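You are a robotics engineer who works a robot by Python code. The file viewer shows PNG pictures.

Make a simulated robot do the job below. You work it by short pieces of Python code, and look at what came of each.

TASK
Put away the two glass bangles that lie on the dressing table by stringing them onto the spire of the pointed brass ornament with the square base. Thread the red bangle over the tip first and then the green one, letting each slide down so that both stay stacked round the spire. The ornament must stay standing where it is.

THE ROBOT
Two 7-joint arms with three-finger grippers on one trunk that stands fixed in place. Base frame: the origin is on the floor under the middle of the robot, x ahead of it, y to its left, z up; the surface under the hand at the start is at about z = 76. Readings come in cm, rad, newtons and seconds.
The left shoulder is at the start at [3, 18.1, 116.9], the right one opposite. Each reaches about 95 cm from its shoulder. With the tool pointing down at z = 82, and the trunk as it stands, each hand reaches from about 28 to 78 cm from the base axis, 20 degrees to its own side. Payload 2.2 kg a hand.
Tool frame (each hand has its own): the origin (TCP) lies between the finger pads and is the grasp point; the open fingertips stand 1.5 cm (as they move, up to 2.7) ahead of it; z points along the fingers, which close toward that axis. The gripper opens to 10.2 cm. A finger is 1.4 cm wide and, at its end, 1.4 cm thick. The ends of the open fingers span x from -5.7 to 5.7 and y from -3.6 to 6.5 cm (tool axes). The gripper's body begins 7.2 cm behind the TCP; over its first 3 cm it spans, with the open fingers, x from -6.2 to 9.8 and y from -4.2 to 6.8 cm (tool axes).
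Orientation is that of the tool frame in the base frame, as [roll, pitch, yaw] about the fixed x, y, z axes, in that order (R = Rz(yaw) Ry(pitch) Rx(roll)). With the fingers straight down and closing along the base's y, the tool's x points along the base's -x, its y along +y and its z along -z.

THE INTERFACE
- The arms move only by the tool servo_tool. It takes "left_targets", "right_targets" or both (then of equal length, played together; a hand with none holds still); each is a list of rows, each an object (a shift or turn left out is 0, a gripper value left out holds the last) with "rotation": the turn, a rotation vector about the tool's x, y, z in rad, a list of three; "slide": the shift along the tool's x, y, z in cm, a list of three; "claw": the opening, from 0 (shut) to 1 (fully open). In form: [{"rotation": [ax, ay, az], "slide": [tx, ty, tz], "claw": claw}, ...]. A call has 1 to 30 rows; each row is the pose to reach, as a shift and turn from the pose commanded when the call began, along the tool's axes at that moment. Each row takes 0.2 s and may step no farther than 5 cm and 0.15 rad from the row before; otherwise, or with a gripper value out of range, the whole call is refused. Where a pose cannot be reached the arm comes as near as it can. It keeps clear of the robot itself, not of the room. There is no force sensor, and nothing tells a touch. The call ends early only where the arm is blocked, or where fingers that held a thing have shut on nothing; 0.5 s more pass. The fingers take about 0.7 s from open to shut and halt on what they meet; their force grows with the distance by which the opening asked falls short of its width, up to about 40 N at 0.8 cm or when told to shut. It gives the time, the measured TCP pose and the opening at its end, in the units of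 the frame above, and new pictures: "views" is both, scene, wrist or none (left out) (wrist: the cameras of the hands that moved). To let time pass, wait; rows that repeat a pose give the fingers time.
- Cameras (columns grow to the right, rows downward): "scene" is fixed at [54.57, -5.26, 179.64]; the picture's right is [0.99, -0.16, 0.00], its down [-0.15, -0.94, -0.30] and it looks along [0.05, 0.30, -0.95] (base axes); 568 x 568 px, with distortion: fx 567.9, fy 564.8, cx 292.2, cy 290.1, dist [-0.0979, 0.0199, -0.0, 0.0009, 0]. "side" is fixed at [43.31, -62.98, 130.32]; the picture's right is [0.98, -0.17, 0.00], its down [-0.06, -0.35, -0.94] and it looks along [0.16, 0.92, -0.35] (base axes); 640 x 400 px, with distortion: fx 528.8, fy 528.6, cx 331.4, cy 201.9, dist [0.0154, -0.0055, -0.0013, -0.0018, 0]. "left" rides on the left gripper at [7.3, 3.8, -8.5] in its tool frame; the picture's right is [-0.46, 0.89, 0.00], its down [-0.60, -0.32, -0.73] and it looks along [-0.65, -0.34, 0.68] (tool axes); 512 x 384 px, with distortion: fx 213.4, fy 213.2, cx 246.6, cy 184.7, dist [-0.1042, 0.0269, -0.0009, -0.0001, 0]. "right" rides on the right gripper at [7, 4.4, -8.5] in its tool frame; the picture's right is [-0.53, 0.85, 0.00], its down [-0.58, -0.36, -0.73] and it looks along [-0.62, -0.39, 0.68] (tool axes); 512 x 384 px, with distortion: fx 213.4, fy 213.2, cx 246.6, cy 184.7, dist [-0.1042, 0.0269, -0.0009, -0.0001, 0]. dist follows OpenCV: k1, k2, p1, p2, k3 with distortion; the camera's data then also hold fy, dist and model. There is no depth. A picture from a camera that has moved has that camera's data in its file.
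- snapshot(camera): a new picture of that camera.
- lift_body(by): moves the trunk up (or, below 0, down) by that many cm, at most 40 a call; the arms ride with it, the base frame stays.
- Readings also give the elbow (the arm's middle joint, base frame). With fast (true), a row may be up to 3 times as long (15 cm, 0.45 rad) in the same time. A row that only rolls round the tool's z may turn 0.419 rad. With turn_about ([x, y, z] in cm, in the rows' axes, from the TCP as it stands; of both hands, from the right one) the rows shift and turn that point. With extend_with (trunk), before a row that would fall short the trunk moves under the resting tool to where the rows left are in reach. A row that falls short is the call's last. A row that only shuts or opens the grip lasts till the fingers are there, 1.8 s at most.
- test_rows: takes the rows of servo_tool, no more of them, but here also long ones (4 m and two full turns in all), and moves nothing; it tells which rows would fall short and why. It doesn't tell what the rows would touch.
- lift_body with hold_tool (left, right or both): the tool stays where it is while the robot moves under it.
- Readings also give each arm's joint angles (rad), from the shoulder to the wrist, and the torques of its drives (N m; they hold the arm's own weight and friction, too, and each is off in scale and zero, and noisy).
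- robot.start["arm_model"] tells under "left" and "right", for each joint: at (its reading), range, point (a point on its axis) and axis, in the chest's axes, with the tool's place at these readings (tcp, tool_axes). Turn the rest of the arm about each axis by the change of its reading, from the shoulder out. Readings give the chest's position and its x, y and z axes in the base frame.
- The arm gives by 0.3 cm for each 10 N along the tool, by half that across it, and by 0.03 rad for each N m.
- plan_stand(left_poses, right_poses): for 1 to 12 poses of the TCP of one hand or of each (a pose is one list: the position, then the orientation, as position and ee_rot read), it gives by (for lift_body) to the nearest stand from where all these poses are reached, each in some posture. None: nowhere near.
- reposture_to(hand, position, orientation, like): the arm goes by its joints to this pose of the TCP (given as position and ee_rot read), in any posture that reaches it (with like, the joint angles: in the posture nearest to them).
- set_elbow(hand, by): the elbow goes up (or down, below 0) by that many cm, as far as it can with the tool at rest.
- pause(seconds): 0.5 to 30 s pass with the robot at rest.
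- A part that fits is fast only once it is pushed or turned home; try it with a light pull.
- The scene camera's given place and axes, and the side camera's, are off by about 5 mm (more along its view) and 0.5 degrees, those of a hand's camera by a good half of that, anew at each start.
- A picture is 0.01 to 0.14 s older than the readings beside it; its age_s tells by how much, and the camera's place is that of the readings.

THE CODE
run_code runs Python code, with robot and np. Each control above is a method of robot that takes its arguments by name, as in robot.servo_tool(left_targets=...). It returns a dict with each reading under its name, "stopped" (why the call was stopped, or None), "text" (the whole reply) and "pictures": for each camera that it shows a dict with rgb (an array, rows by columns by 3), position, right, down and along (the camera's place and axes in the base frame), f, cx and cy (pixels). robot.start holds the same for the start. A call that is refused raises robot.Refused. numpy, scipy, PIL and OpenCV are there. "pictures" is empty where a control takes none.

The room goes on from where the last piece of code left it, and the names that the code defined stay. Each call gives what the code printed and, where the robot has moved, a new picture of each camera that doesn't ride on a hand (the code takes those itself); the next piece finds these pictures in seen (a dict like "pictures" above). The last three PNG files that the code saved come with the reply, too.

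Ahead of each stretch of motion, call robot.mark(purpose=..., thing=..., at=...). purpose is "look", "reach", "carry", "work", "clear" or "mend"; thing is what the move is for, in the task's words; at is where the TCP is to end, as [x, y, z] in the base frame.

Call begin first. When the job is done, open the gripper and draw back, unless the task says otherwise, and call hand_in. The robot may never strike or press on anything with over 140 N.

Request:
begin()

```text
The code runs in /workdir/runs/start0.
time: 0.0
left_position: [60.19, 36.24, 123.16]
left_ee_rot: [-3.141, -0.001, -3.141]
left_grip_width: 10.0
left_joint angles: [0.12, 0.585, -0.089, 1.08, -0.347, 1.522, -0.112]
left_joint torques: [-8.91, -20.7, -14.53, -7.22, 0.03, -0.18, -0.03]
left_elbow: [25.42, 31.07, 144.45]
right_position: [62.54, -15.78, 113.55]
right_ee_rot: [3.14, -0.002, -3.141]
right_grip_width: 9.93
right_joint angles: [-0.15, 0.628, 0.086, 1.23, -0.363, 1.271, 0.271]
right_joint torques: [-7.66, -21.38, -14.3, -9.12, -0.01, -0.06, -0.05]
right_elbow: [28.72, -23.52, 143.58]
trunk travel left (down, up): [-25.3, 28.7]
chest position: [0.42, 0.05, 116.67]
chest axes: [[1.0, 0.0, -0.0037], [0.0, 1.0, -0.0006], [0.0037, 0.0006, 1.0]]
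at 0 s; pictures: scene, side
```

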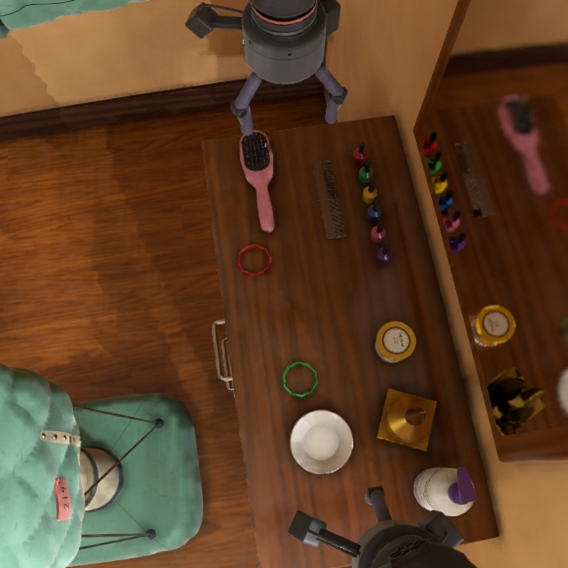

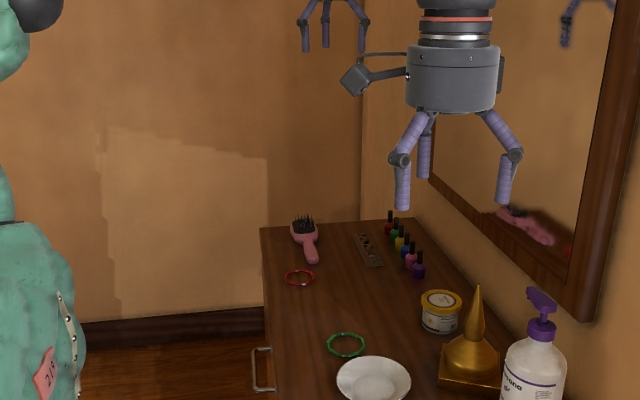

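```python
import cv2, json
from PIL import Image
print(robot.start.keys())
print(robot.start['arm_model'])
P=robot.start['pictures']
for k,v in P.items(): print(k,{a:b for a,b in v.items() if a!='rgb'})
def crop(p,x0,y0,x1,y1,s,name):
    im=p['rgb'][y0:y1,x0:x1]
    im=cv2.resize(im,None,fx=s,fy=s,interpolation=cv2.INTER_CUBIC)
    Image.fromarray(im).save(name)
crop(P['scene'],220,220,480,480,4,'a.png')
crop(P['side'],260,240,580,400,4,'b.png')
r=robot.snapshot(camera='right')
print(r.keys())
pr=r['pictures']['right']
print({a:b for a,b in pr.items() if a!='rgb'})
crop(pr,0,0,512,384,2,'c.png')
```

```text
dict_keys(['stopped', 'text', 'time', 'left_position', 'left_ee_rot', 'left_grip_width', 'left_joint angles', 'left_joint torques', 'left_elbow', 'right_position', 'right_ee_rot', 'right_grip_width', 'right_joint angles', 'right_joint torques', 'right_elbow', 'trunk travel left (down, up)', 'chest position', 'chest axes', 'pictures', 'arm_model'])
{'left': {'at': [0.12008, 0.58486, -0.08971, 1.08088, -0.3475, 1.52228, -0.111], 'range': [[-2.25147, 2.25147], [-1.46608, 2.05949], [-0.45379, 1.65806], [0.03491, 2.56563], [-2.86234, 2.86234], [-2.00713, 2.00713], [-3.00197, 3.00197]], 'point': [[2.62, 12.32, -15.58], [2.56, 18.05, 0.16], [12.77, 24.56, 14.44], [24.87, 30.95, 27.76], [35.86, 33.48, 30.87], [59.19, 36.08, 29.88], [59.24, 36.09, 22.88]], 'axis': [[-0.0035, 0.3423, 0.9396], [-0.1184, 0.9328, -0.3403], [-0.1184, 0.9328, -0.3403], [-0.1184, 0.9328, -0.3403], [-0.993, -0.1107, 0.0422], [-0.1108, 0.9938, -0.0001], [-0.0064, -0.0006, 1.0]], 'slides': [False, False, False, False, False, False, False], 'tcp': [59.34, 36.1, 7.03], 'tool_axes': [[-1.0, 0.0, -0.0064], [0.0, 1.0, 0.0006], [0.0064, 0.0006, -1.0]]}, 'right': {'at': [-0.15062, 0.62745, 0.0857, 1.22976, -0.36268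, 1.27025, 0.27088], 'range': [[-2.25147, 2.25147], [-1.46608, 2.05949], [-0.45379, 1.65806], [0.03491, 2.56563], [-2.86234, 2.86234], [-2.00713, 2.00713], [-3.00197, 3.00197]], 'point': [[2.62, -12.45, -15.6], [2.56, -18.2, 0.13], [13.37, -21.86, 14.97], [28.28, -23.73, 26.77], [39.83, -21.92, 26.96], [61.5, -15.9, 20.15], [61.55, -15.89, 13.15]], 'axis': [[0.0035, 0.3435, -0.9392], [-0.1514, 0.9285, 0.339], [-0.1514, 0.9285, 0.339], [-0.1514, 0.9285, 0.339], [0.9221, 0.2562, -0.29], [-0.2678, 0.9635, -0.0005], [0.0063, 0.0013, -1.0]], 'slides': [False, False, False, False, False, False, False], 'tcp': [61.65, -15.87, -2.7], 'tool_axes': [[-1.0, -0.0002, -0.0063], [-0.0002, 1.0, 0.0013], [0.0063, 0.0013, -1.0]]}}
scene {'position': array([ 54.57,  -5.26, 179.64]), 'right': array([ 0.9877, -0.1565,  0.    ]), 'down': array([-0.1492, -0.9412, -0.303 ]), 'along': array([ 0.0474,  0.2993, -0.953 ]), 'f': 567.9, 'cx': 292.2, 'cy': 290.1, 'fy': 564.8, 'dist': array([-0.0979,  0.0199, -0.    ,  0.0009,  0.    ]), 'model': 'radial', 'age_s': 0.066}
right {'position': array([ 55.51, -11.17, 122.03]), 'right': array([ 0.533 ,  0.8461, -0.0015]), 'down': array([ 0.5776, -0.3626,  0.7314]), 'along': array([ 0.6182, -0.3907, -0.6821]), 'f': 213.4, 'cx': 246.6, 'cy': 184.7, 'fy': 213.2, 'dist': array([-1.042e-01,  2.690e-02, -9.000e-04, -1.000e-04,  0.000e+00]), 'model': 'radial', 'age_s': 0.046}
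left {'position': array([ 52.97,  40.05, 131.64]), 'right': array([ 0.4637,  0.886 , -0.0013]), 'down': array([ 0.6048, -0.3155,  0.7312]), 'along': array([ 0.6475, -0.3399, -0.6821]), 'f': 213.4, 'cx': 246.6, 'cy': 184.7, 'fy': 213.2, 'dist': array([-1.042e-01,  2.690e-02, -9.000e-04, -1.000e-04,  0.000e+00]), 'model': 'radial', 'age_s': 0.036}
side {'position': array([ 43.31, -62.98, 130.32]), 'right': array([ 0.985 , -0.1724,  0.    ]), 'down': array([-0.061 , -0.3484, -0.9354]), 'along': array([ 0.1613,  0.9214, -0.3537]), 'f': 528.8, 'cx': 331.4, 'cy': 201.9, 'fy': 528.6, 'dist': array([ 0.0154, -0.0055, -0.0013, -0.0018,  0.    ]), 'model': 'radial', 'age_s': 0.058}
dict_keys(['stopped', 'text', 'taken', 'pictures'])
{'position': array([ 55.51, -11.17, 122.03]), 'right': array([ 0.533 ,  0.8461, -0.0015]), 'down': array([ 0.5776, -0.3626,  0.7314]), 'along': array([ 0.6182, -0.3907, -0.6821]), 'f': 213.4, 'cx': 246.6, 'cy': 184.7, 'fy': 213.2, 'dist': array([-1.042e-01,  2.690e-02, -9.000e-04, -1.000e-04,  0.000e+00]), 'model': 'radial', 'age_s': 0.046}
at 0 s; pictures: a.png, b.png, c.png
```

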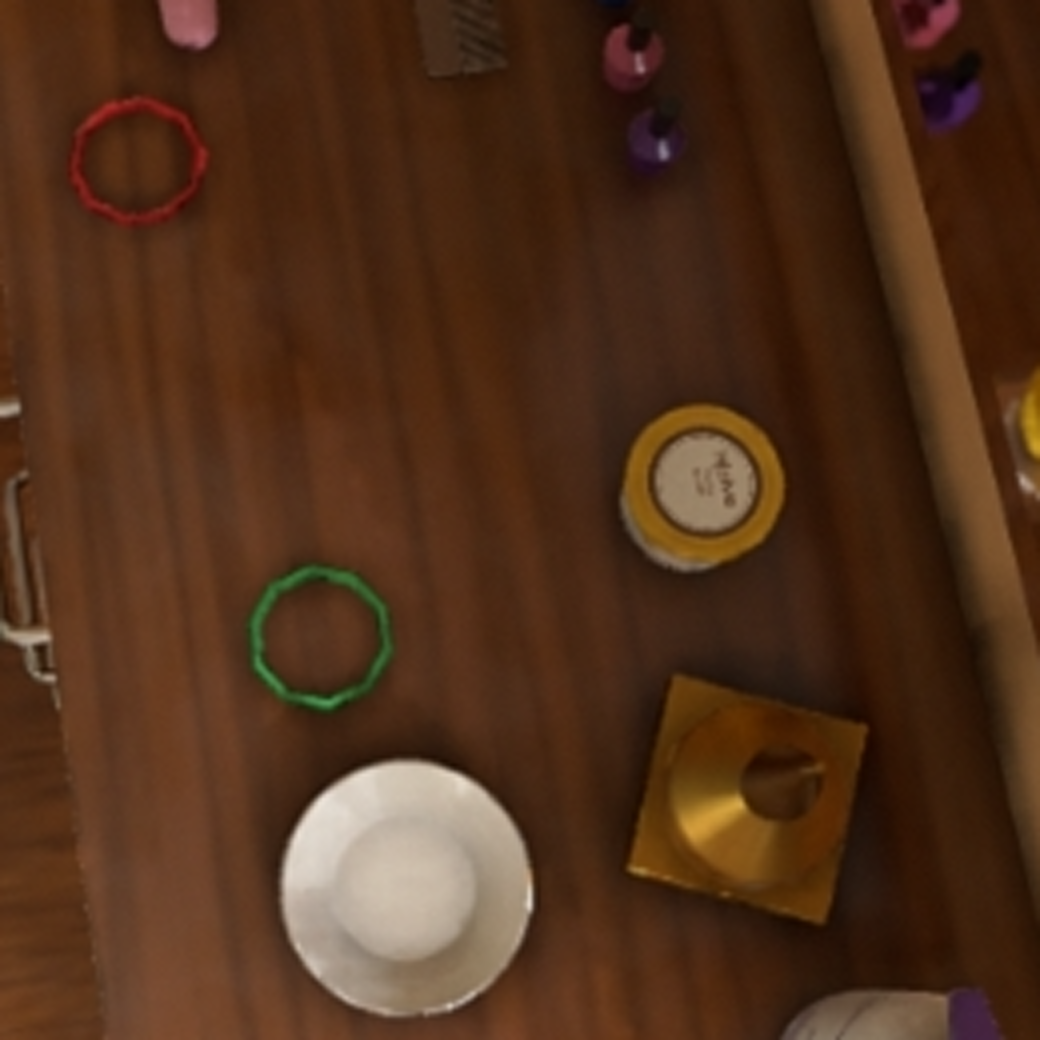

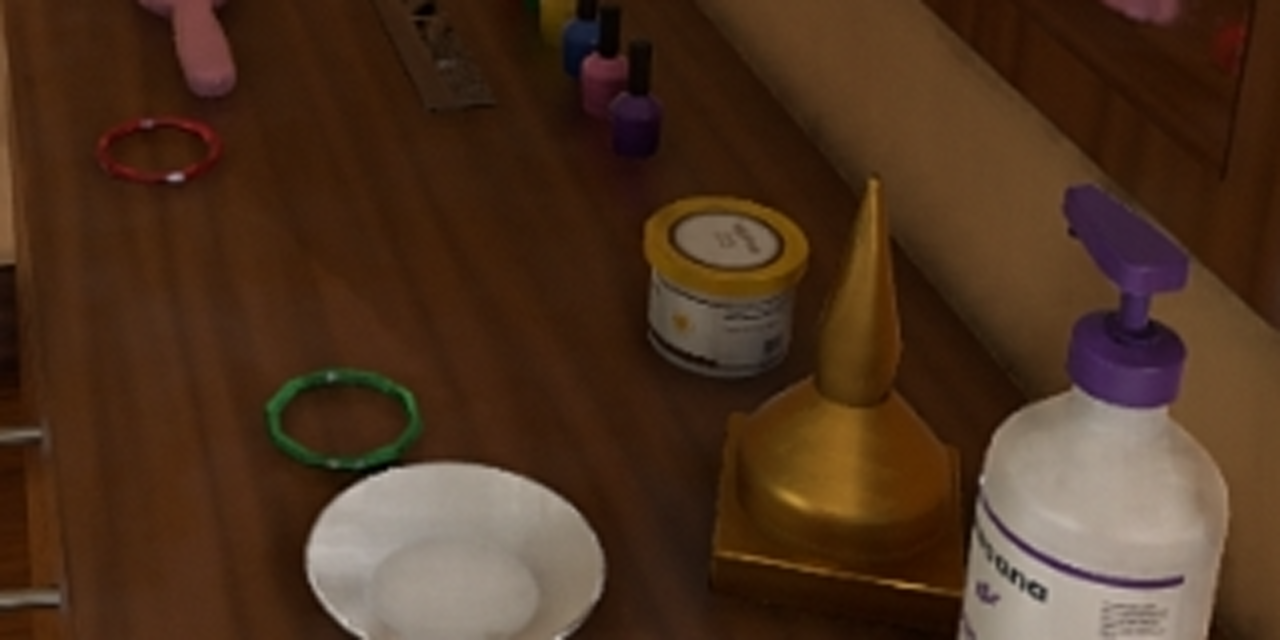

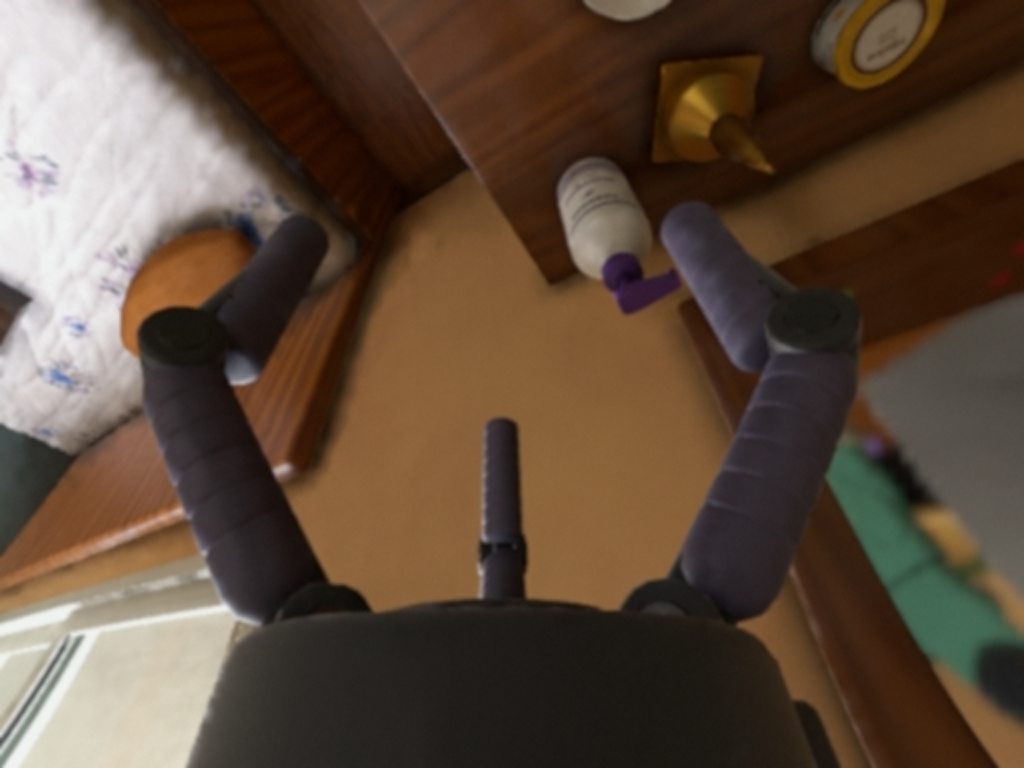

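```python
from scipy.spatial.transform import Rotation as Rot, Slerp
from scipy.optimize import least_squares
def K(p): return np.array([[p['f'],0,p['cx']],[0,p.get('fy',p['f']),p['cy']],[0,0,1.]])
def RC(p): return np.array([p['right'],p['down'],p['along']])
def ray(p,u,v):
    x=cv2.undistortPointsIter(np.array([[[u,v]]],float),K(p),np.array(p['dist'],float),None,None,(3,100,1e-9))[0,0]
    d=RC(p).T@np.array([x[0],x[1],1]); return np.array(p['position'],float),d/np.linalg.norm(d)
def onz(p,u,v,z):
    o,d=ray(p,u,v); return o+d*(z-o[2])/d[2]
def proj(p,X):
    X=np.atleast_2d(X).astype(float); c=(X-p['position'])@RC(p).T
    return cv2.projectPoints(c,np.zeros(3),np.zeros(3),K(p),np.array(p['dist'],float))[0][:,0]
def tri(obs):
    A=np.zeros((3,3));b=np.zeros(3)
    for p,u,v in obs:
        o,d=ray(p,u,v);M=np.eye(3)-np.outer(d,d);A+=M;b+=M@o
    X=np.linalg.solve(A,b)
    return X.round(2),[ (proj(p,X)[0]-[u,v]).round(1) for p,u,v in obs]
sc,sd,pr,pl=P['scene'],P['side'],P['right'],P['left']
A=lambda x,y:(sc,220+(x+.5)/4-.5,220+(y+.5)/4-.5)
B=lambda x,y:(sd,260+(x+.5)/4-.5,240+(y+.5)/4-.5)
C=lambda x,y:(pr,(x+.5)/2-.5,(y+.5)/2-.5)
print('red',tri([A(138,161),B(159,150)]))
print('green',tri([A(321,638),B(344,419)]))
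print('tip',tri([A(822,768),B(874,176),C(774,172)]))
print('tip',tri([A(822,768),B(874,176)]))
print('tip',tri([B(874,176),C(774,172)]))
print('jar',tri([A(705,482),B(727,239),C(890,35)]))
print('corner near left',tri([A(629,871),B(714,550),C(662,65)]))
print('corner far left',tri([A(676,675),B(732,414),C(762,56)]))
print('corner near right',tri([A(824,922),C(653,162)]))
print('table corner',tri([(sc,202,142),(sd,260,228)]),tri([(sc,394,116),(sd,415,218)]))
print('table corner',tri([(sc,499,536),C(550,284)]))
print('pump tip',tri([(sc,462,468),B(1078,192),C(677,275)]))
crop(sc,380,360,520,540,6,'a.png')
crop(pl,0,0,512,384,2,'b.png')
crop(sd,320,0,640,240,4,'c.png')
```

```text
red (array([53.47, 34.33, 76.64]), [array([0.5, 0. ]), array([-0.5, -0. ])])
green (array([58.46, 10.02, 76.58]), [array([ 0.3, -0. ]), array([-0.4, -0. ])])
tip (array([75.83, -0.27, 92.14]), [array([-0.4, -0.1]), array([-0.1,  0.3]), array([0.2, 0.6])])
tip (array([75.86, -0.29, 92.19]), [array([-0.1, -0. ]), array([ 0.1, -0. ])])
tip (array([75.78, -0.29, 92.17]), [array([-0.4,  0.2]), array([0.1, 0.4])])
jar (array([76.2 , 13.48, 81.27]), [array([0.2, 0.1]), array([-0.9,  0.3]), array([0.2, 0.9])])
corner near left (array([69.88, -2.56, 78.25]), [array([-0.3,  0.4]), array([-0.5,  0.4]), array([0.8, 0.6])])
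corner far left (array([73.73,  5.56, 78.  ]), [array([-0.1,  0.5]), array([-0.5,  0.4]), array([0.8, 0.4])])
corner near right (array([78.13, -6.05, 77.31]), [array([-0. , -0.1]), array([-0.,  0.])])
table corner (array([46.42, 62.65, 76.21]), [array([1.6, 0. ]), array([-1.3, -0.1])]) (array([87.9 , 62.93, 75.85]), [array([1.5, 0.1]), array([-1.2,  0.1])])
table corner (array([ 88.63, -22.99,  73.95]), [array([-0. ,  0.3]), array([ 0.2, -0.1])])
pump tip (array([78.18, -9.18, 96.06]), [array([-1.9, -0.2]), array([-0.8,  2. ]), array([1.3, 2.9])])
at 0 s; pictures: a.png, b.png, c.png
```

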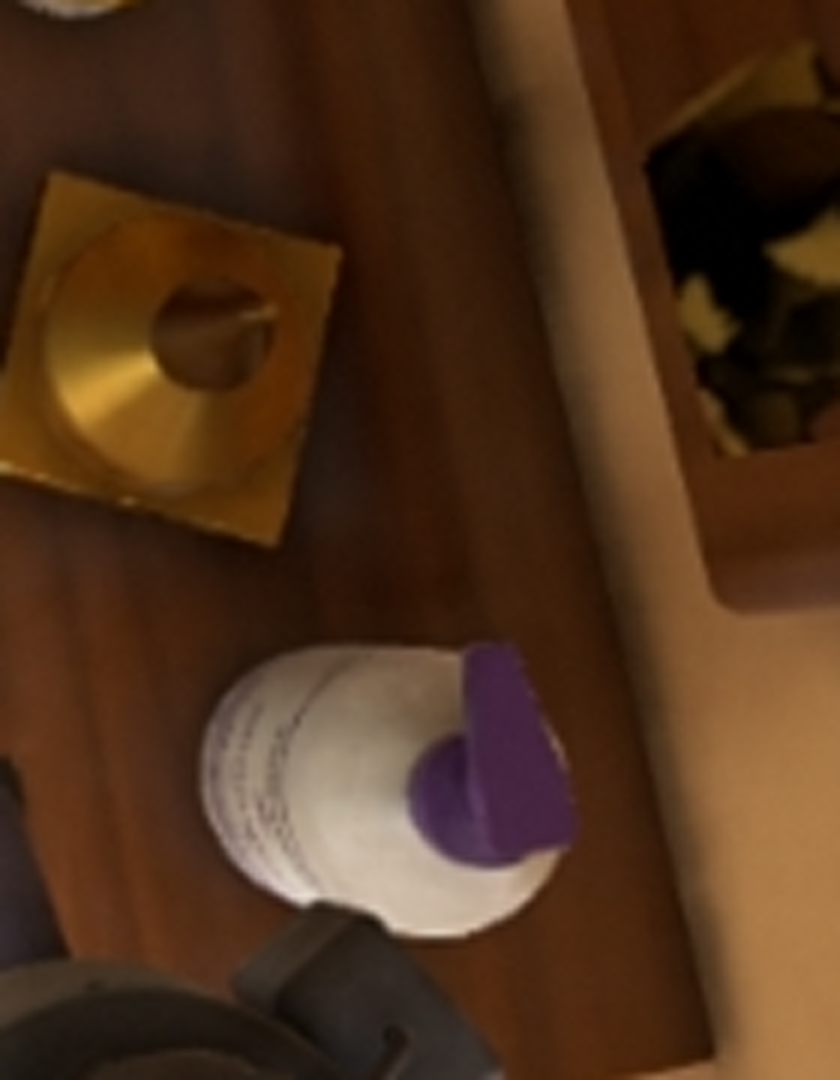

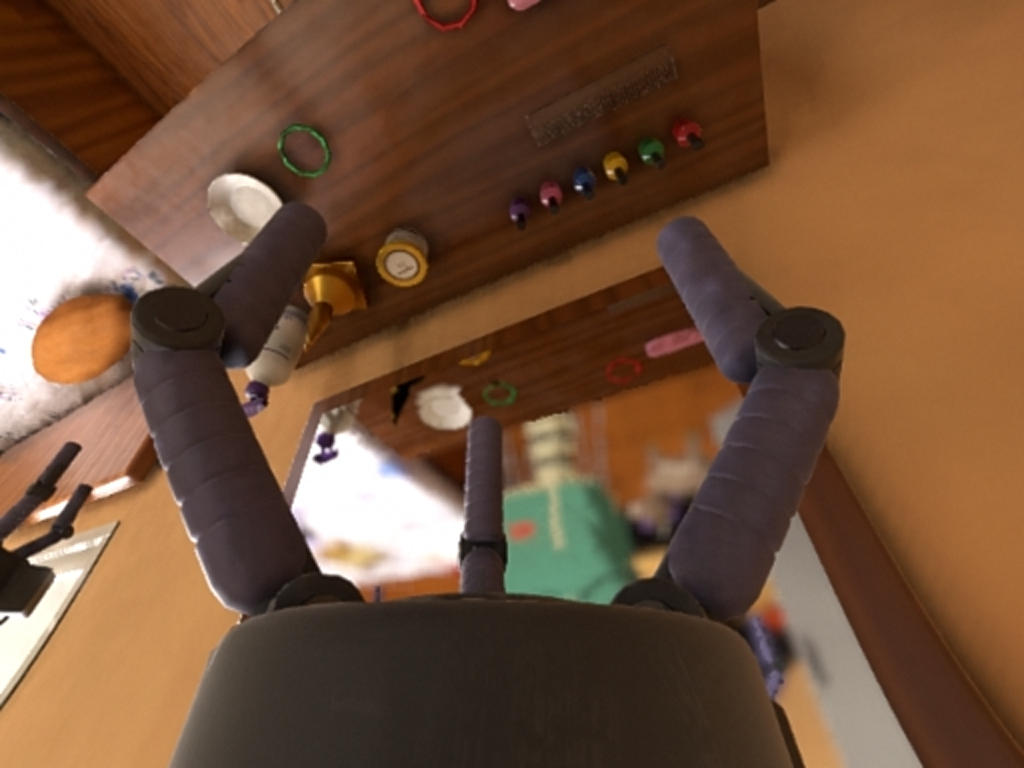

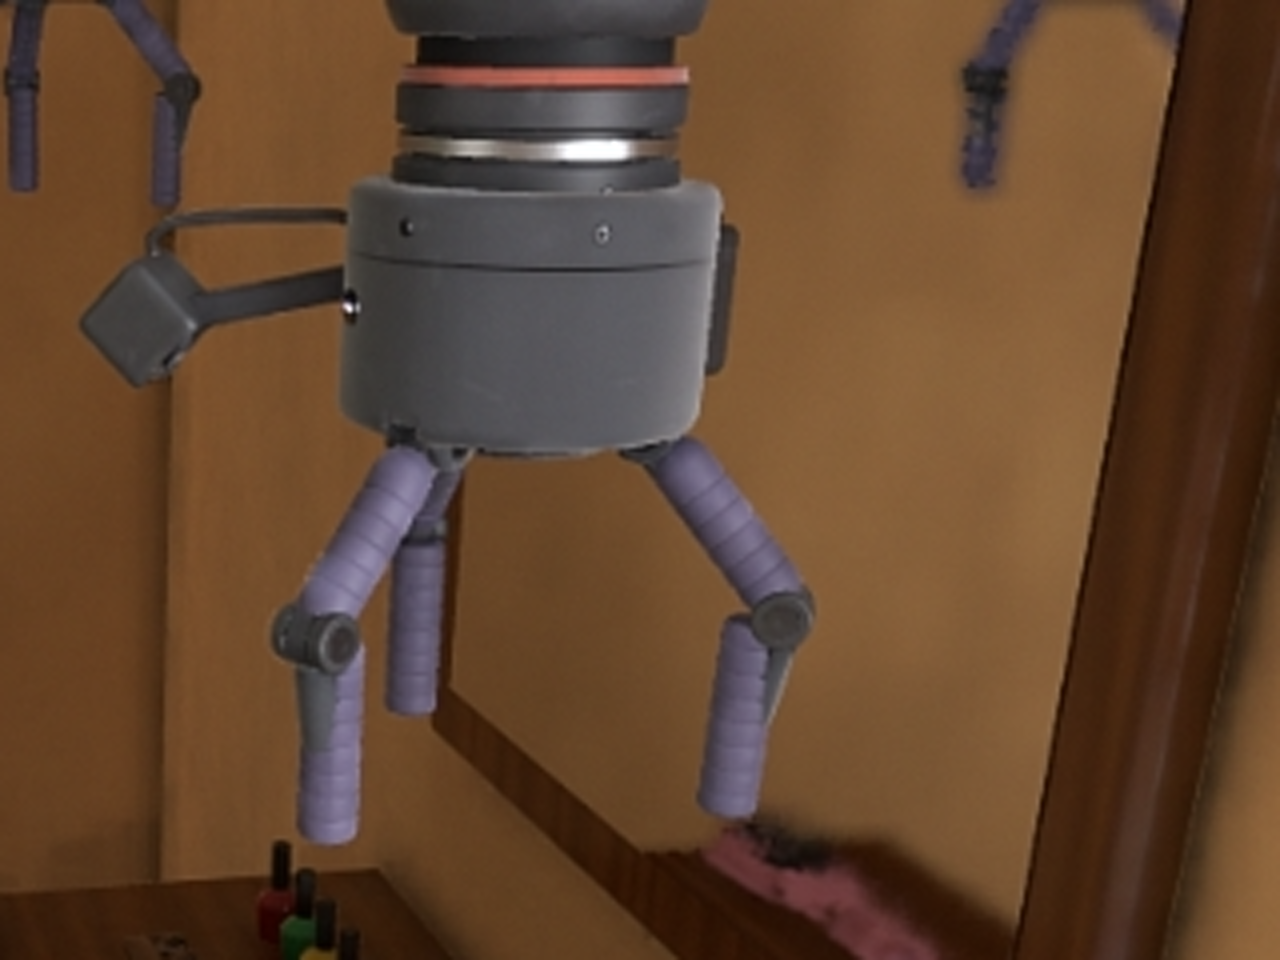

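```python
def tile(items,name,s=10):
    ims=[]
    for p,u,v,h in items:
        im=cv2.copyMakeBorder(p['rgb'],100,100,100,100,cv2.BORDER_CONSTANT)
        u=int(u)+100;v=int(v)+100
        ims.append(cv2.resize(im[v-h:v+h,u-h:u+h],(500,500),interpolation=cv2.INTER_CUBIC))
    while len(ims)%2: ims.append(np.zeros_like(ims[0]))
    Image.fromarray(np.vstack([np.hstack(ims[i:i+2]) for i in range(0,len(ims),2)])).save(name)
tile([(sc,254,260,25),(sc,300,379,25),(sd,299,277,25),(sd,346,344,25)],'a.png')
def score(p,col):
    im=p['rgb'].astype(float)
    R,G,Bc=im[...,0],im[...,1],im[...,2]
    if col=='red': return (R-2.0*G)
    return G-0.62*R
def ringfit(p,col,c,z,rad=4.5,thr=0.45):
    S=score(p,col)
    pts=proj(p,[[c[0]+rad*np.cos(a),c[1]+rad*np.sin(a),z] for a in np.linspace(0,6.283,40)])
    m=np.zeros(S.shape,np.uint8);cv2.fillPoly(m,[pts.round().astype(np.int32)],1)
    bg=np.median(S[m>0]);mx=np.percentile(S[m>0],96)
    vs,us=np.nonzero((m>0)&(S>bg+thr*(mx-bg)))
    X=np.array([onz(p,u,v,z) for u,v in zip(us,vs)])[:,:2]
    r=least_squares(lambda q:np.hypot(*(X-q[:2]).T)-q[2],[c[0],c[1],3],loss='soft_l1',f_scale=0.4)
    return r.x.round(2),len(X),(np.std(r.fun)*12**.5).round(2)
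for z in (76.3,76.6):
  for col,c in (('red',(53.5,34.3)),('green',(58.5,10))):
    for n,p in (('sc',sc),('sd',sd),('pl',pl)):
        print(z,col,n,ringfit(p,col,c,z))
for yaw in (np.pi,np.pi-0.5,np.pi+0.5):
    print(robot.plan_stand(left_poses=[[53.5,34.3,78.5,np.pi,0,yaw],[58.5,10,78.5,np.pi,0,yaw],[75.8,-0.3,98,np.pi,0,yaw],[75.8,-0.3,86,np.pi,0,yaw]])['text'])
print(robot.plan_stand(right_poses=[[58.5,10,78.5,np.pi,0,np.pi],[75.8,-0.3,98,np.pi,0,np.pi],[75.8,-0.3,86,np.pi,0,np.pi]])['text'])
crop(sd,420,275,520,400,8,'b.png')
```

```text
76.3 red sc (array([53.32, 34.48,  3.01]), 394, np.float64(0.89))
76.3 red sd (array([53.73, 34.91,  3.01]), 176, np.float64(1.22))
76.3 red pl (array([53.44, 34.23,  3.08]), 183, np.float64(0.83))
76.3 green sc (array([58.36, 10.14,  2.99]), 346, np.float64(0.65))
76.3 green sd (array([58.73, 10.12,  3.28]), 343, np.float64(2.14))
76.3 green pl (array([58.49,  9.92,  2.97]), 186, np.float64(0.73))
76.6 red sc (array([53.32, 34.36,  3.  ]), 394, np.float64(0.88))
76.6 red sd (array([53.67, 34.37,  2.99]), 176, np.float64(1.21))
76.6 red pl (array([53.44, 34.27,  3.07]), 183, np.float64(0.83))
76.6 green sc (array([58.35, 10.09,  2.99]), 346, np.float64(0.65))
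76.6 green sd (array([58.56,  9.94,  3.12]), 321, np.float64(1.72))
76.6 green pl (array([58.46, 10.08,  2.95]), 186, np.float64(0.72))
by: None
by: None
by: None
by: None
at 0 s; pictures: scene, side, a.png, b.png
```

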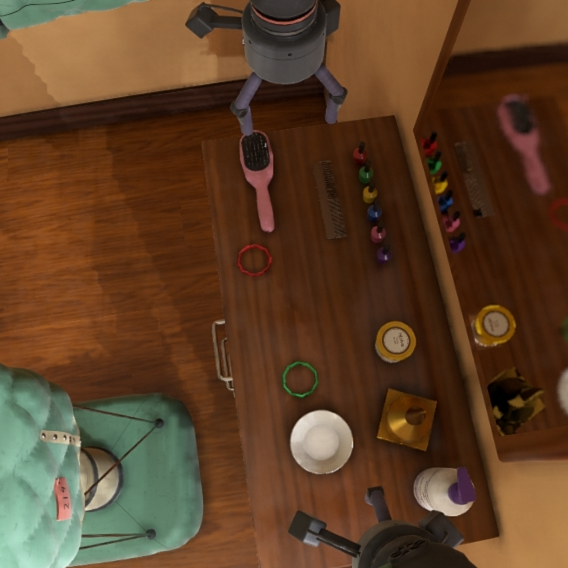

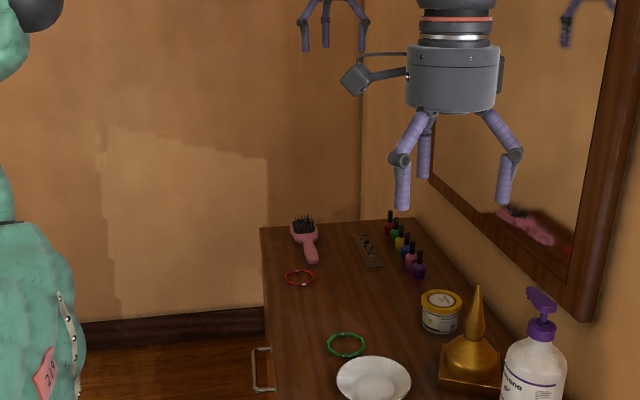

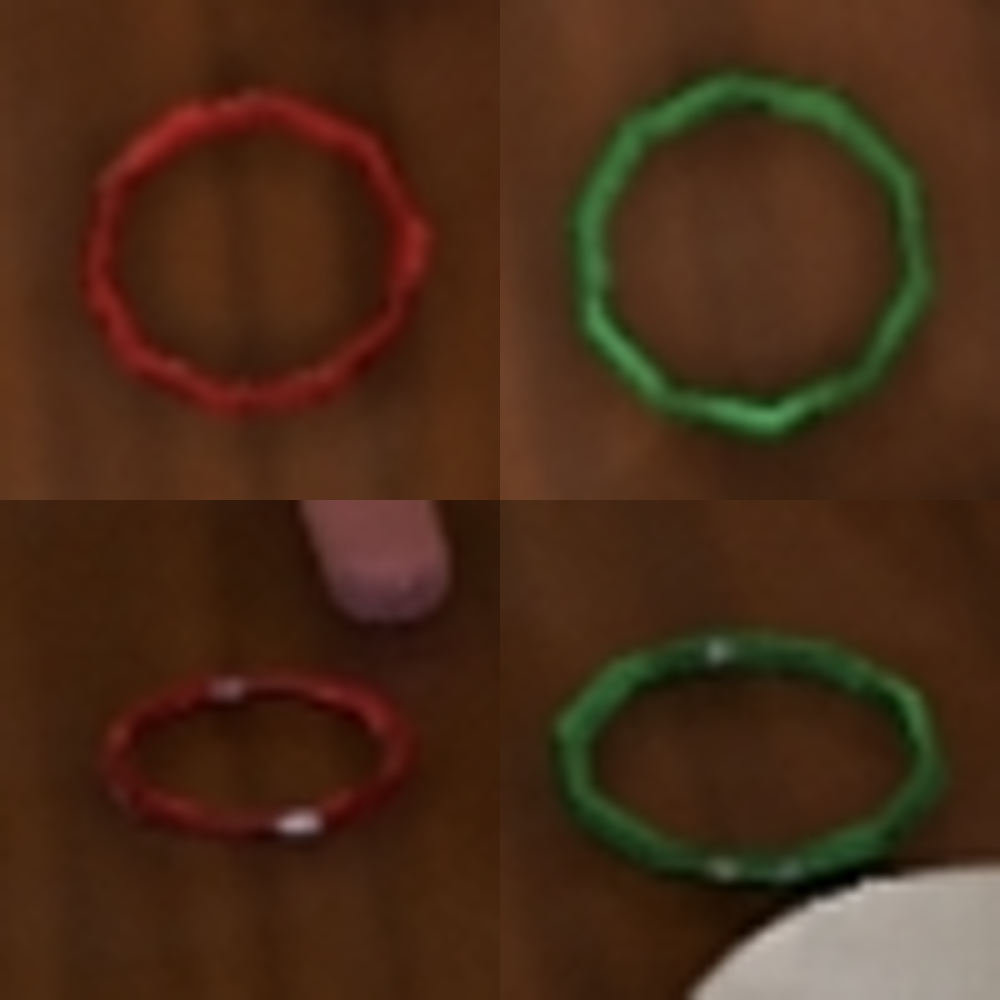

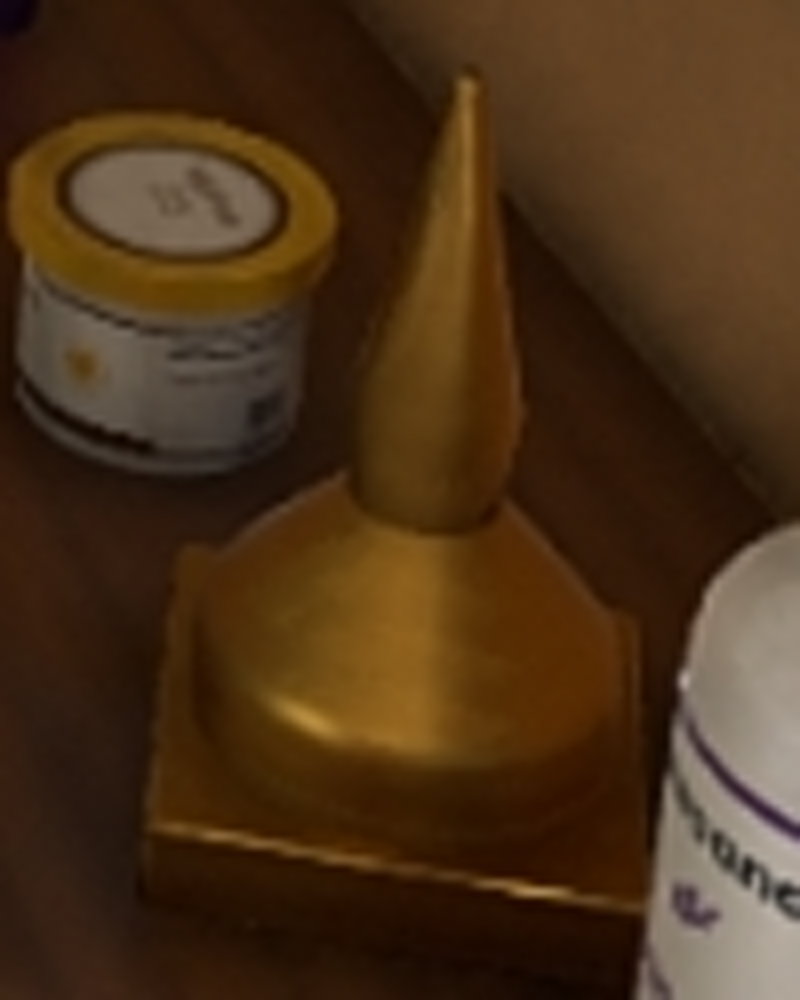

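```python
for h in ('left','right'):
  for pos in ([53.5,34.3,78.5],[58.5,10,78.5],[75.8,-0.3,97],[75.8,-0.3,86]):
    r=robot.plan_stand(**{h+'_poses':[pos+[np.pi,0,np.pi]]})
    print(h,pos,r['text'])
AM=robot.start['arm_model']
def fk(h,q,chest=None,cax=None,full=False):
    m=AM[h]; R=np.eye(3);t=np.zeros(3);pts=[]
    for i in range(7):
        p=np.array(m['point'][i]);a=np.array(m['axis'][i]);a=a/np.linalg.norm(a)
        pts.append(R@p+t)
        Ri=Rot.from_rotvec(a*(q[i]-m['at'][i])).as_matrix()
        t=t+R@(p-Ri@p);R=R@Ri
    chest=np.array(robot.start['chest position'] if chest is None else chest)
    Cx=np.array(robot.start['chest axes'] if cax is None else cax).T
    pos=chest+Cx@(R@np.array(m['tcp'])+t);Rt=Cx@R@np.array(m['tool_axes']).T
    if full: return pos,Rt,[chest+Cx@p for p in pts]
    return pos,Rt
def ik(h,pos,R,q0=None,dz=0):
    m=AM[h];lo,hi=np.array(m['range']).T
    q0=np.array(m['at'] if q0 is None else q0)
    ch=np.array(robot.start['chest position'])+[0,0,dz]
    def f(q):
        p,Rt=fk(h,q,ch); return np.r_[p-pos,30*Rot.from_matrix(Rt@R.T).as_rotvec(),0.05*(q-q0)]
    r=least_squares(f,np.clip(q0,lo+1e-3,hi-1e-3),bounds=(lo,hi))
    return r.x,np.linalg.norm(r.fun[:6])
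def Rd(yaw): return Rot.from_euler('xyz',[np.pi,0,np.pi+yaw]).as_matrix()
print(fk('left',robot.start['left_joint angles']))
for h in ('left','right'):
  for dz in (0,-10,-20):
    for pos in ([53.5,34.3,78.5],[58.5,10,78.5],[75.8,-0.3,97],[75.8,-0.3,86]):
        q,e=ik(h,np.array(pos),Rd(0),dz=dz);print(h,dz,pos,q.round(2),round(e,2))
```

```text
left [53.5, 34.3, 78.5] by: 0.0
left [58.5, 10, 78.5] by: 0.0
left [75.8, -0.3, 97] by: None
left [75.8, -0.3, 86] by: None
right [53.5, 34.3, 78.5] by: None
right [58.5, 10, 78.5] by: -10.0
right [75.8, -0.3, 97] by: None
right [75.8, -0.3, 86] by: None
(array([ 59.80987635,  36.13732489, 123.44960871]), array([[-1.00002201e+00,  1.04414446e-03,  3.08900121e-03],
       [ 1.03667670e-03,  9.99999712e-01, -4.61918013e-04],
       [-3.08947976e-03, -4.58695234e-04, -1.00002281e+00]]))
left 0 [53.5, 34.3, 78.5] [ 0.39  0.76  0.41  1.36 -0.64  0.56  0.15] 0.0
left 0 [58.5, 10, 78.5] [-0.04  0.96  0.44  1.2  -0.6   0.65  0.54] 0.0
left 0 [75.8, -0.3, 97] [-0.25  1.62 -0.2   0.31 -0.34  1.47  0.28] 2.05
left 0 [75.8, -0.3, 86] [-0.2   1.76 -0.2   0.31 -0.35  1.31  0.29] 2.35
left -10 [53.5, 34.3, 78.5] [ 0.33  0.59  0.33  1.5  -0.54  0.68  0.09] 0.0
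left -10 [58.5, 10, 78.5] [-0.1   0.78  0.37  1.34 -0.52  0.76  0.5 ] 0.0
left -10 [75.8, -0.3, 97] [-0.29  1.49 -0.2   0.31 -0.34  1.58  0.28] 2.91
left -10 [75.8, -0.3, 86] [-0.24  1.63 -0.2   0.31 -0.34  1.45  0.28] 2.03
left -20 [53.5, 34.3, 78.5] [ 0.26  0.46  0.24  1.56 -0.46  0.84  0.04] 0.0
left -20 [58.5, 10, 78.5] [-0.16  0.66  0.28  1.4  -0.44  0.91  0.46] 0.0
left -20 [75.8, -0.3, 97] [-0.34  1.37 -0.2   0.31 -0.34  1.68  0.28] 4.81
left -20 [75.8, -0.3, 86] [-0.29  1.5  -0.2   0.31 -0.34  1.57  0.28] 2.78
right 0 [53.5, 34.3, 78.5] [-0.72  2.02 -0.2   0.31 -0.28  1.22  0.83] 1.48
right 0 [58.5, 10, 78.5] [-0.36  1.27  0.29  0.98 -0.47  0.79  0.73] 0.0
right 0 [75.8, -0.3, 97] [-0.24  1.61 -0.2   0.31 -0.34  1.47  0.28] 1.94
right 0 [75.8, -0.3, 86] [-0.19  1.75 -0.2   0.31 -0.35  1.32  0.28] 2.23
right -10 [53.5, 34.3, 78.5] [-0.75  1.89 -0.2   0.31 -0.26  1.38  0.83] 0.34
right -10 [58.5, 10, 78.5] [-0.42  1.08  0.27  1.09 -0.42  0.89  0.71] 0.0
right -10 [75.8, -0.3, 97] [-0.28  1.49 -0.2   0.31 -0.34  1.59  0.28] 2.8
right -10 [75.8, -0.3, 86] [-0.24  1.63 -0.2   0.31 -0.34  1.46  0.28] 1.91
right -20 [53.5, 34.3, 78.5] [-0.79  1.76 -0.2   0.31 -0.24  1.52  0.83] 0.29
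right -20 [58.5, 10, 78.5] [-0.47  0.95  0.22  1.14 -0.36  1.03  0.69] 0.0
right -20 [75.8, -0.3, 97] [-0.33  1.36 -0.2   0.31 -0.34  1.68  0.28] 4.7
right -20 [75.8, -0.3, 86] [-0.28  1.5  -0.2   0.31 -0.34  1.58  0.28] 2.66
at 0 s; pictures: scene, side
```

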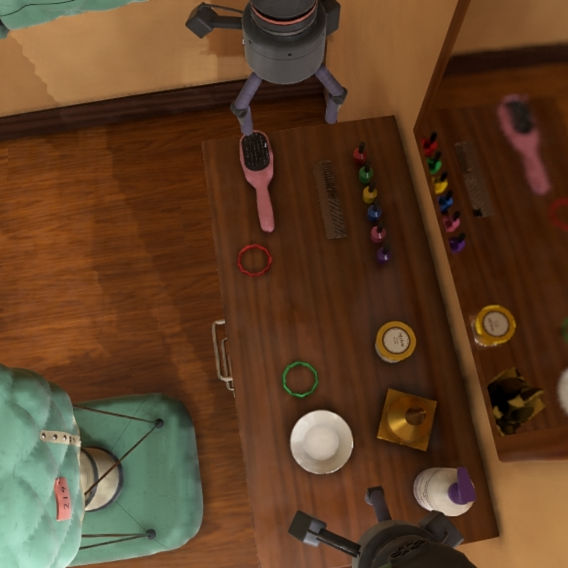

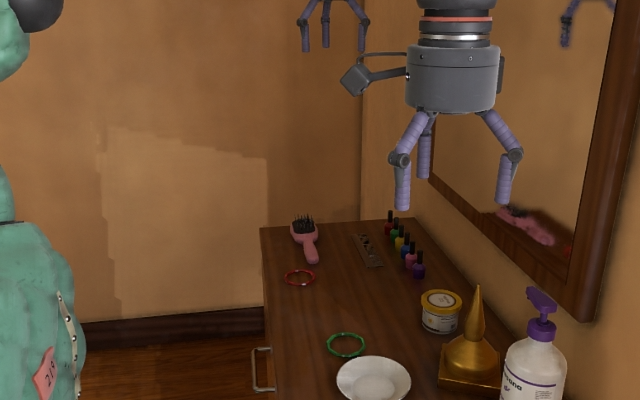

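```python
def Rtilt(yaw,t,dirn=np.radians(-14)):
    ax=np.array([np.sin(dirn),-np.cos(dirn),0])
    return Rot.from_rotvec(ax*t).as_matrix()@Rd(yaw)
cmd={'p':np.array(robot.start['left_position'],float),'R':Rot.from_euler('xyz',robot.start['left_ee_rot']).as_matrix(),'c':1.0}
def row(p,R,c=None):
    d={'slide':(cmd['R'].T@(np.array(p)-cmd['p'])).tolist(),'rotation':Rot.from_matrix(cmd['R'].T@R).as_rotvec().tolist()}
    if c is not None: d['claw']=float(c)
    return d
for t in (10,13,16,20):
    R=Rtilt(np.radians(-44),np.radians(t)); z=R[:,2]
    hi=np.array([75.8,-0.3,96])-2.2*z; lo=np.array([75.8,-0.3,83.5])-2.2*z
    print(t,z.round(2),[ (ik('left',p,R)[0].round(2),round(ik('left',p,R)[1],2)) for p in (hi,lo)])
    print(robot.test_rows(left_targets=[row([53.45,34.35,78.7],Rd(0)),row([55,32,92],Rd(0)),row(hi,R),row(lo,R)])['text'])
# finger geometry
def onplane(p,u,v,o0,n):
    o,d=ray(p,u,v);return o+d*((o0-o)@n)/(d@n)
T=np.array(robot.start['right_position'])
a=np.radians(330);e=np.array([np.cos(a),np.sin(a),0]);n=np.array([-e[1],e[0],0])
for nm,x,y,off in (('knuckle face',781,623,-0.8),('tip',728,812,0),('prox top',668,455,0),('prox mid',720,530,0)):
    X=onplane(sd,320+(x+.5)/4-.5,(y+.5)/4-.5,T+off*n,n)-T;print(nm,round(X@e,2),round(X[2],2))
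print('brush end',onz(sc,267.5,231.5,77.2),onz(sc,261,228,77.2))
print('bowl',tri([A(407,887),B(456,565)]),onz(*A(407,760),79.5),onz(*A(282,887),79.5),onz(*A(533,887),79.5))
prof=[(78.1,4.3),(79.8,4.3),(83.0,1.5),(85.0,1.62),(92.15,0.2)]
im=cv2.resize(sd['rgb'][275:400,420:520],None,fx=8,fy=8,interpolation=cv2.INTER_CUBIC)
im=np.clip(im*1.5,0,255).astype(np.uint8)
for z,r_ in prof:
    pts=proj(sd,[[75.8+r_*np.cos(a),-0.28+r_*np.sin(a),z] for a in np.linspace(0,6.283,40)])
    for u,v in pts: cv2.circle(im,(int((u-420+.5)*8),int((v-275+.5)*8)),2,(0,255,255),-1)
Image.fromarray(im).save('a.png')
```

```text
10 [ 0.17 -0.04 -0.98] [(array([-0.25,  1.32, -0.05,  0.66, -0.37,  1.14, -0.4 ]), np.float64(0.0)), (array([-0.19,  1.51, -0.04,  0.59, -0.4 ,  1.  , -0.4 ]), np.float64(0.0))]
every row is in reach
13 [ 0.22 -0.05 -0.97] [(array([-0.25,  1.23,  0.01,  0.77, -0.4 ,  1.02, -0.37]), np.float64(0.0)), (array([-0.19,  1.42,  0.03,  0.7 , -0.43,  0.87, -0.36]), np.float64(0.0))]
every row is in reach
16 [ 0.27 -0.07 -0.96] [(array([-0.25,  1.16,  0.05,  0.86, -0.42,  0.91, -0.33]), np.float64(0.0)), (array([-0.19,  1.34,  0.08,  0.79, -0.47,  0.76, -0.31]), np.float64(0.0))]
every row is in reach
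20 [ 0.33 -0.08 -0.94] [(array([-0.25,  1.08,  0.1 ,  0.95, -0.47,  0.78, -0.28]), np.float64(0.0)), (array([-0.18,  1.26,  0.14,  0.87, -0.54,  0.63, -0.24]), np.float64(0.0))]
every row is in reach
knuckle face 6.66 3.63
tip 6.01 -1.37
prox top 3.74 7.14
prox mid 5.07 5.49
brush end [56.77925986 39.63905712 77.2       ] [55.62463627 40.58492733 77.2       ]
bowl (array([60.32, -1.61, 78.23]), [array([ 0.2, -0. ]), array([-0.3, -0. ])]) [61.12636369  3.71056711 79.5       ] [54.90449301 -0.8068807  79.5       ] [65.54529975 -2.51629354 79.5       ]
at 0 s; pictures: scene, side, a.png
```

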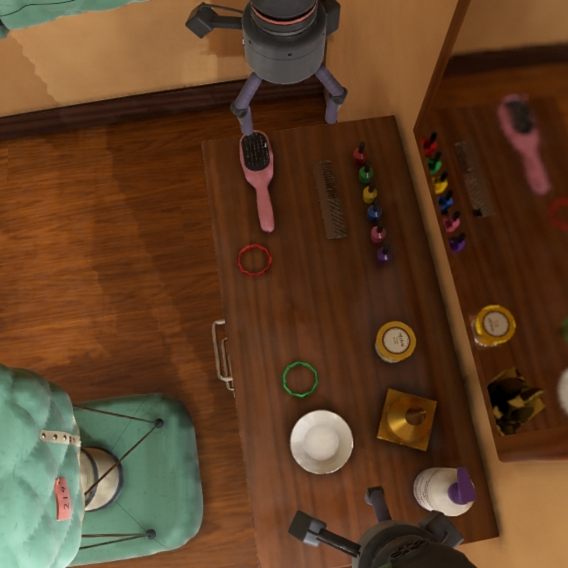

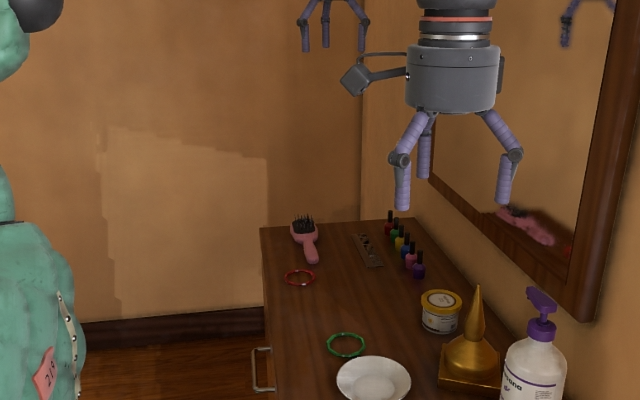

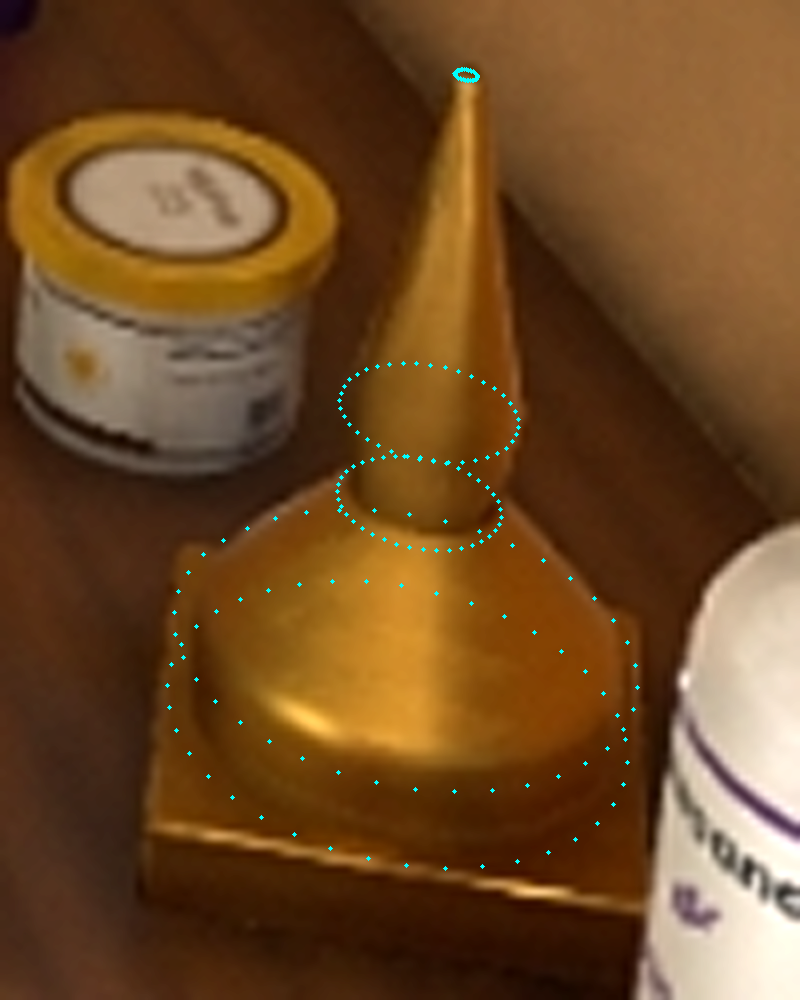

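```python
from scipy.interpolate import CubicSpline, BPoly
def ease(n):
    s=np.arange(1,n+1)/n; return s*s*(3-2*s)
def plan(ctrl,R1=None,c1=None,n=None,vmax=4.0,rwin=(0,1),cwin=(0,1)):
    """Bezier through control points from the commanded pose, eased along its length."""
    pts=np.array([cmd['p']]+[np.array(c,float) for c in ctrl])
    bz=BPoly(pts[:,None,:],[0,1]);u=np.linspace(0,1,400);X=bz(u)
    L=np.r_[0,np.cumsum(np.linalg.norm(np.diff(X,axis=0),axis=1))]
    R1=cmd['R'] if R1 is None else R1
    rv=Rot.from_matrix(R1@cmd['R'].T).as_rotvec()
    if n is None: n=int(max(3,np.ceil(1.5*L[-1]/vmax),np.ceil(1.5*np.linalg.norm(rv)/0.12/(rwin[1]-rwin[0]))))
    out=[]
    w=lambda s,a:np.clip((s-a[0])/(a[1]-a[0]),0,1)
    for s in ease(n):
        p=bz(np.interp(s*L[-1],L,u)) if L[-1]>1e-6 else pts[-1]
        out.append((p,Rot.from_rotvec(rv*w(s,rwin)).as_matrix()@cmd['R'],None if c1 is None else cmd['c']+(c1-cmd['c'])*w(s,cwin)))
    return out
log=[]
def go(path,views='both'):
    rows=[row(*x) for x in path]
    t=robot.test_rows(left_targets=rows)['text']
    if 'every row is in reach' not in t:
        print('NOT RUN',t);return None
    r=robot.servo_tool(left_targets=rows,views=views)
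    cmd['p'],cmd['R']=np.array(path[-1][0]),path[-1][1]
    cs=[x[2] for x in path if x[2] is not None]
    if cs: cmd['c']=cs[-1]
    Rm=Rot.from_euler('xyz',r['left_ee_rot']).as_matrix()
    print('stopped',r['stopped'],'t',r['time'],'pos',r['left_position'],'cmd',cmd['p'].round(2),'roterr',Rot.from_matrix(Rm@cmd['R'].T).as_rotvec().round(3),'w',r['left_grip_width'])
    print('q',r['left_joint angles'],'tau',r['left_joint torques'],'chest',r.get('chest position'))
    log.append(r);return r
robot.mark(purpose='reach',thing='red bangle',at=[53.45,34.35,78.7])
r1=go(plan([[54,34.5,105],[53.45,34.35,96],[53.45,34.35,83]],Rd(np.radians(-4)),0.82))
print(r1['pictures'].keys())
crop(r1['pictures']['left'],0,0,512,384,2,'a.png')
s1=robot.snapshot(camera='side')['pictures']['side']
crop(s1,250,200,350,300,9,'b.png')
```

```text
stopped None t 4.8 pos [53.5, 34.37, 83.18] cmd [53.45 34.35 83.  ] roterr [0.003 0.002 0.003] w 8.27
q [0.358, 0.679, 0.346, 1.475, -0.607, 0.6, 0.075] tau [-8.37, -21.15, -14.28, -4.0, 0.26, -0.1, -0.04] chest [0.43, 0.06, 116.67]
dict_keys(['scene', 'left'])
at 5 s; pictures: scene, side, a.png, b.png
```

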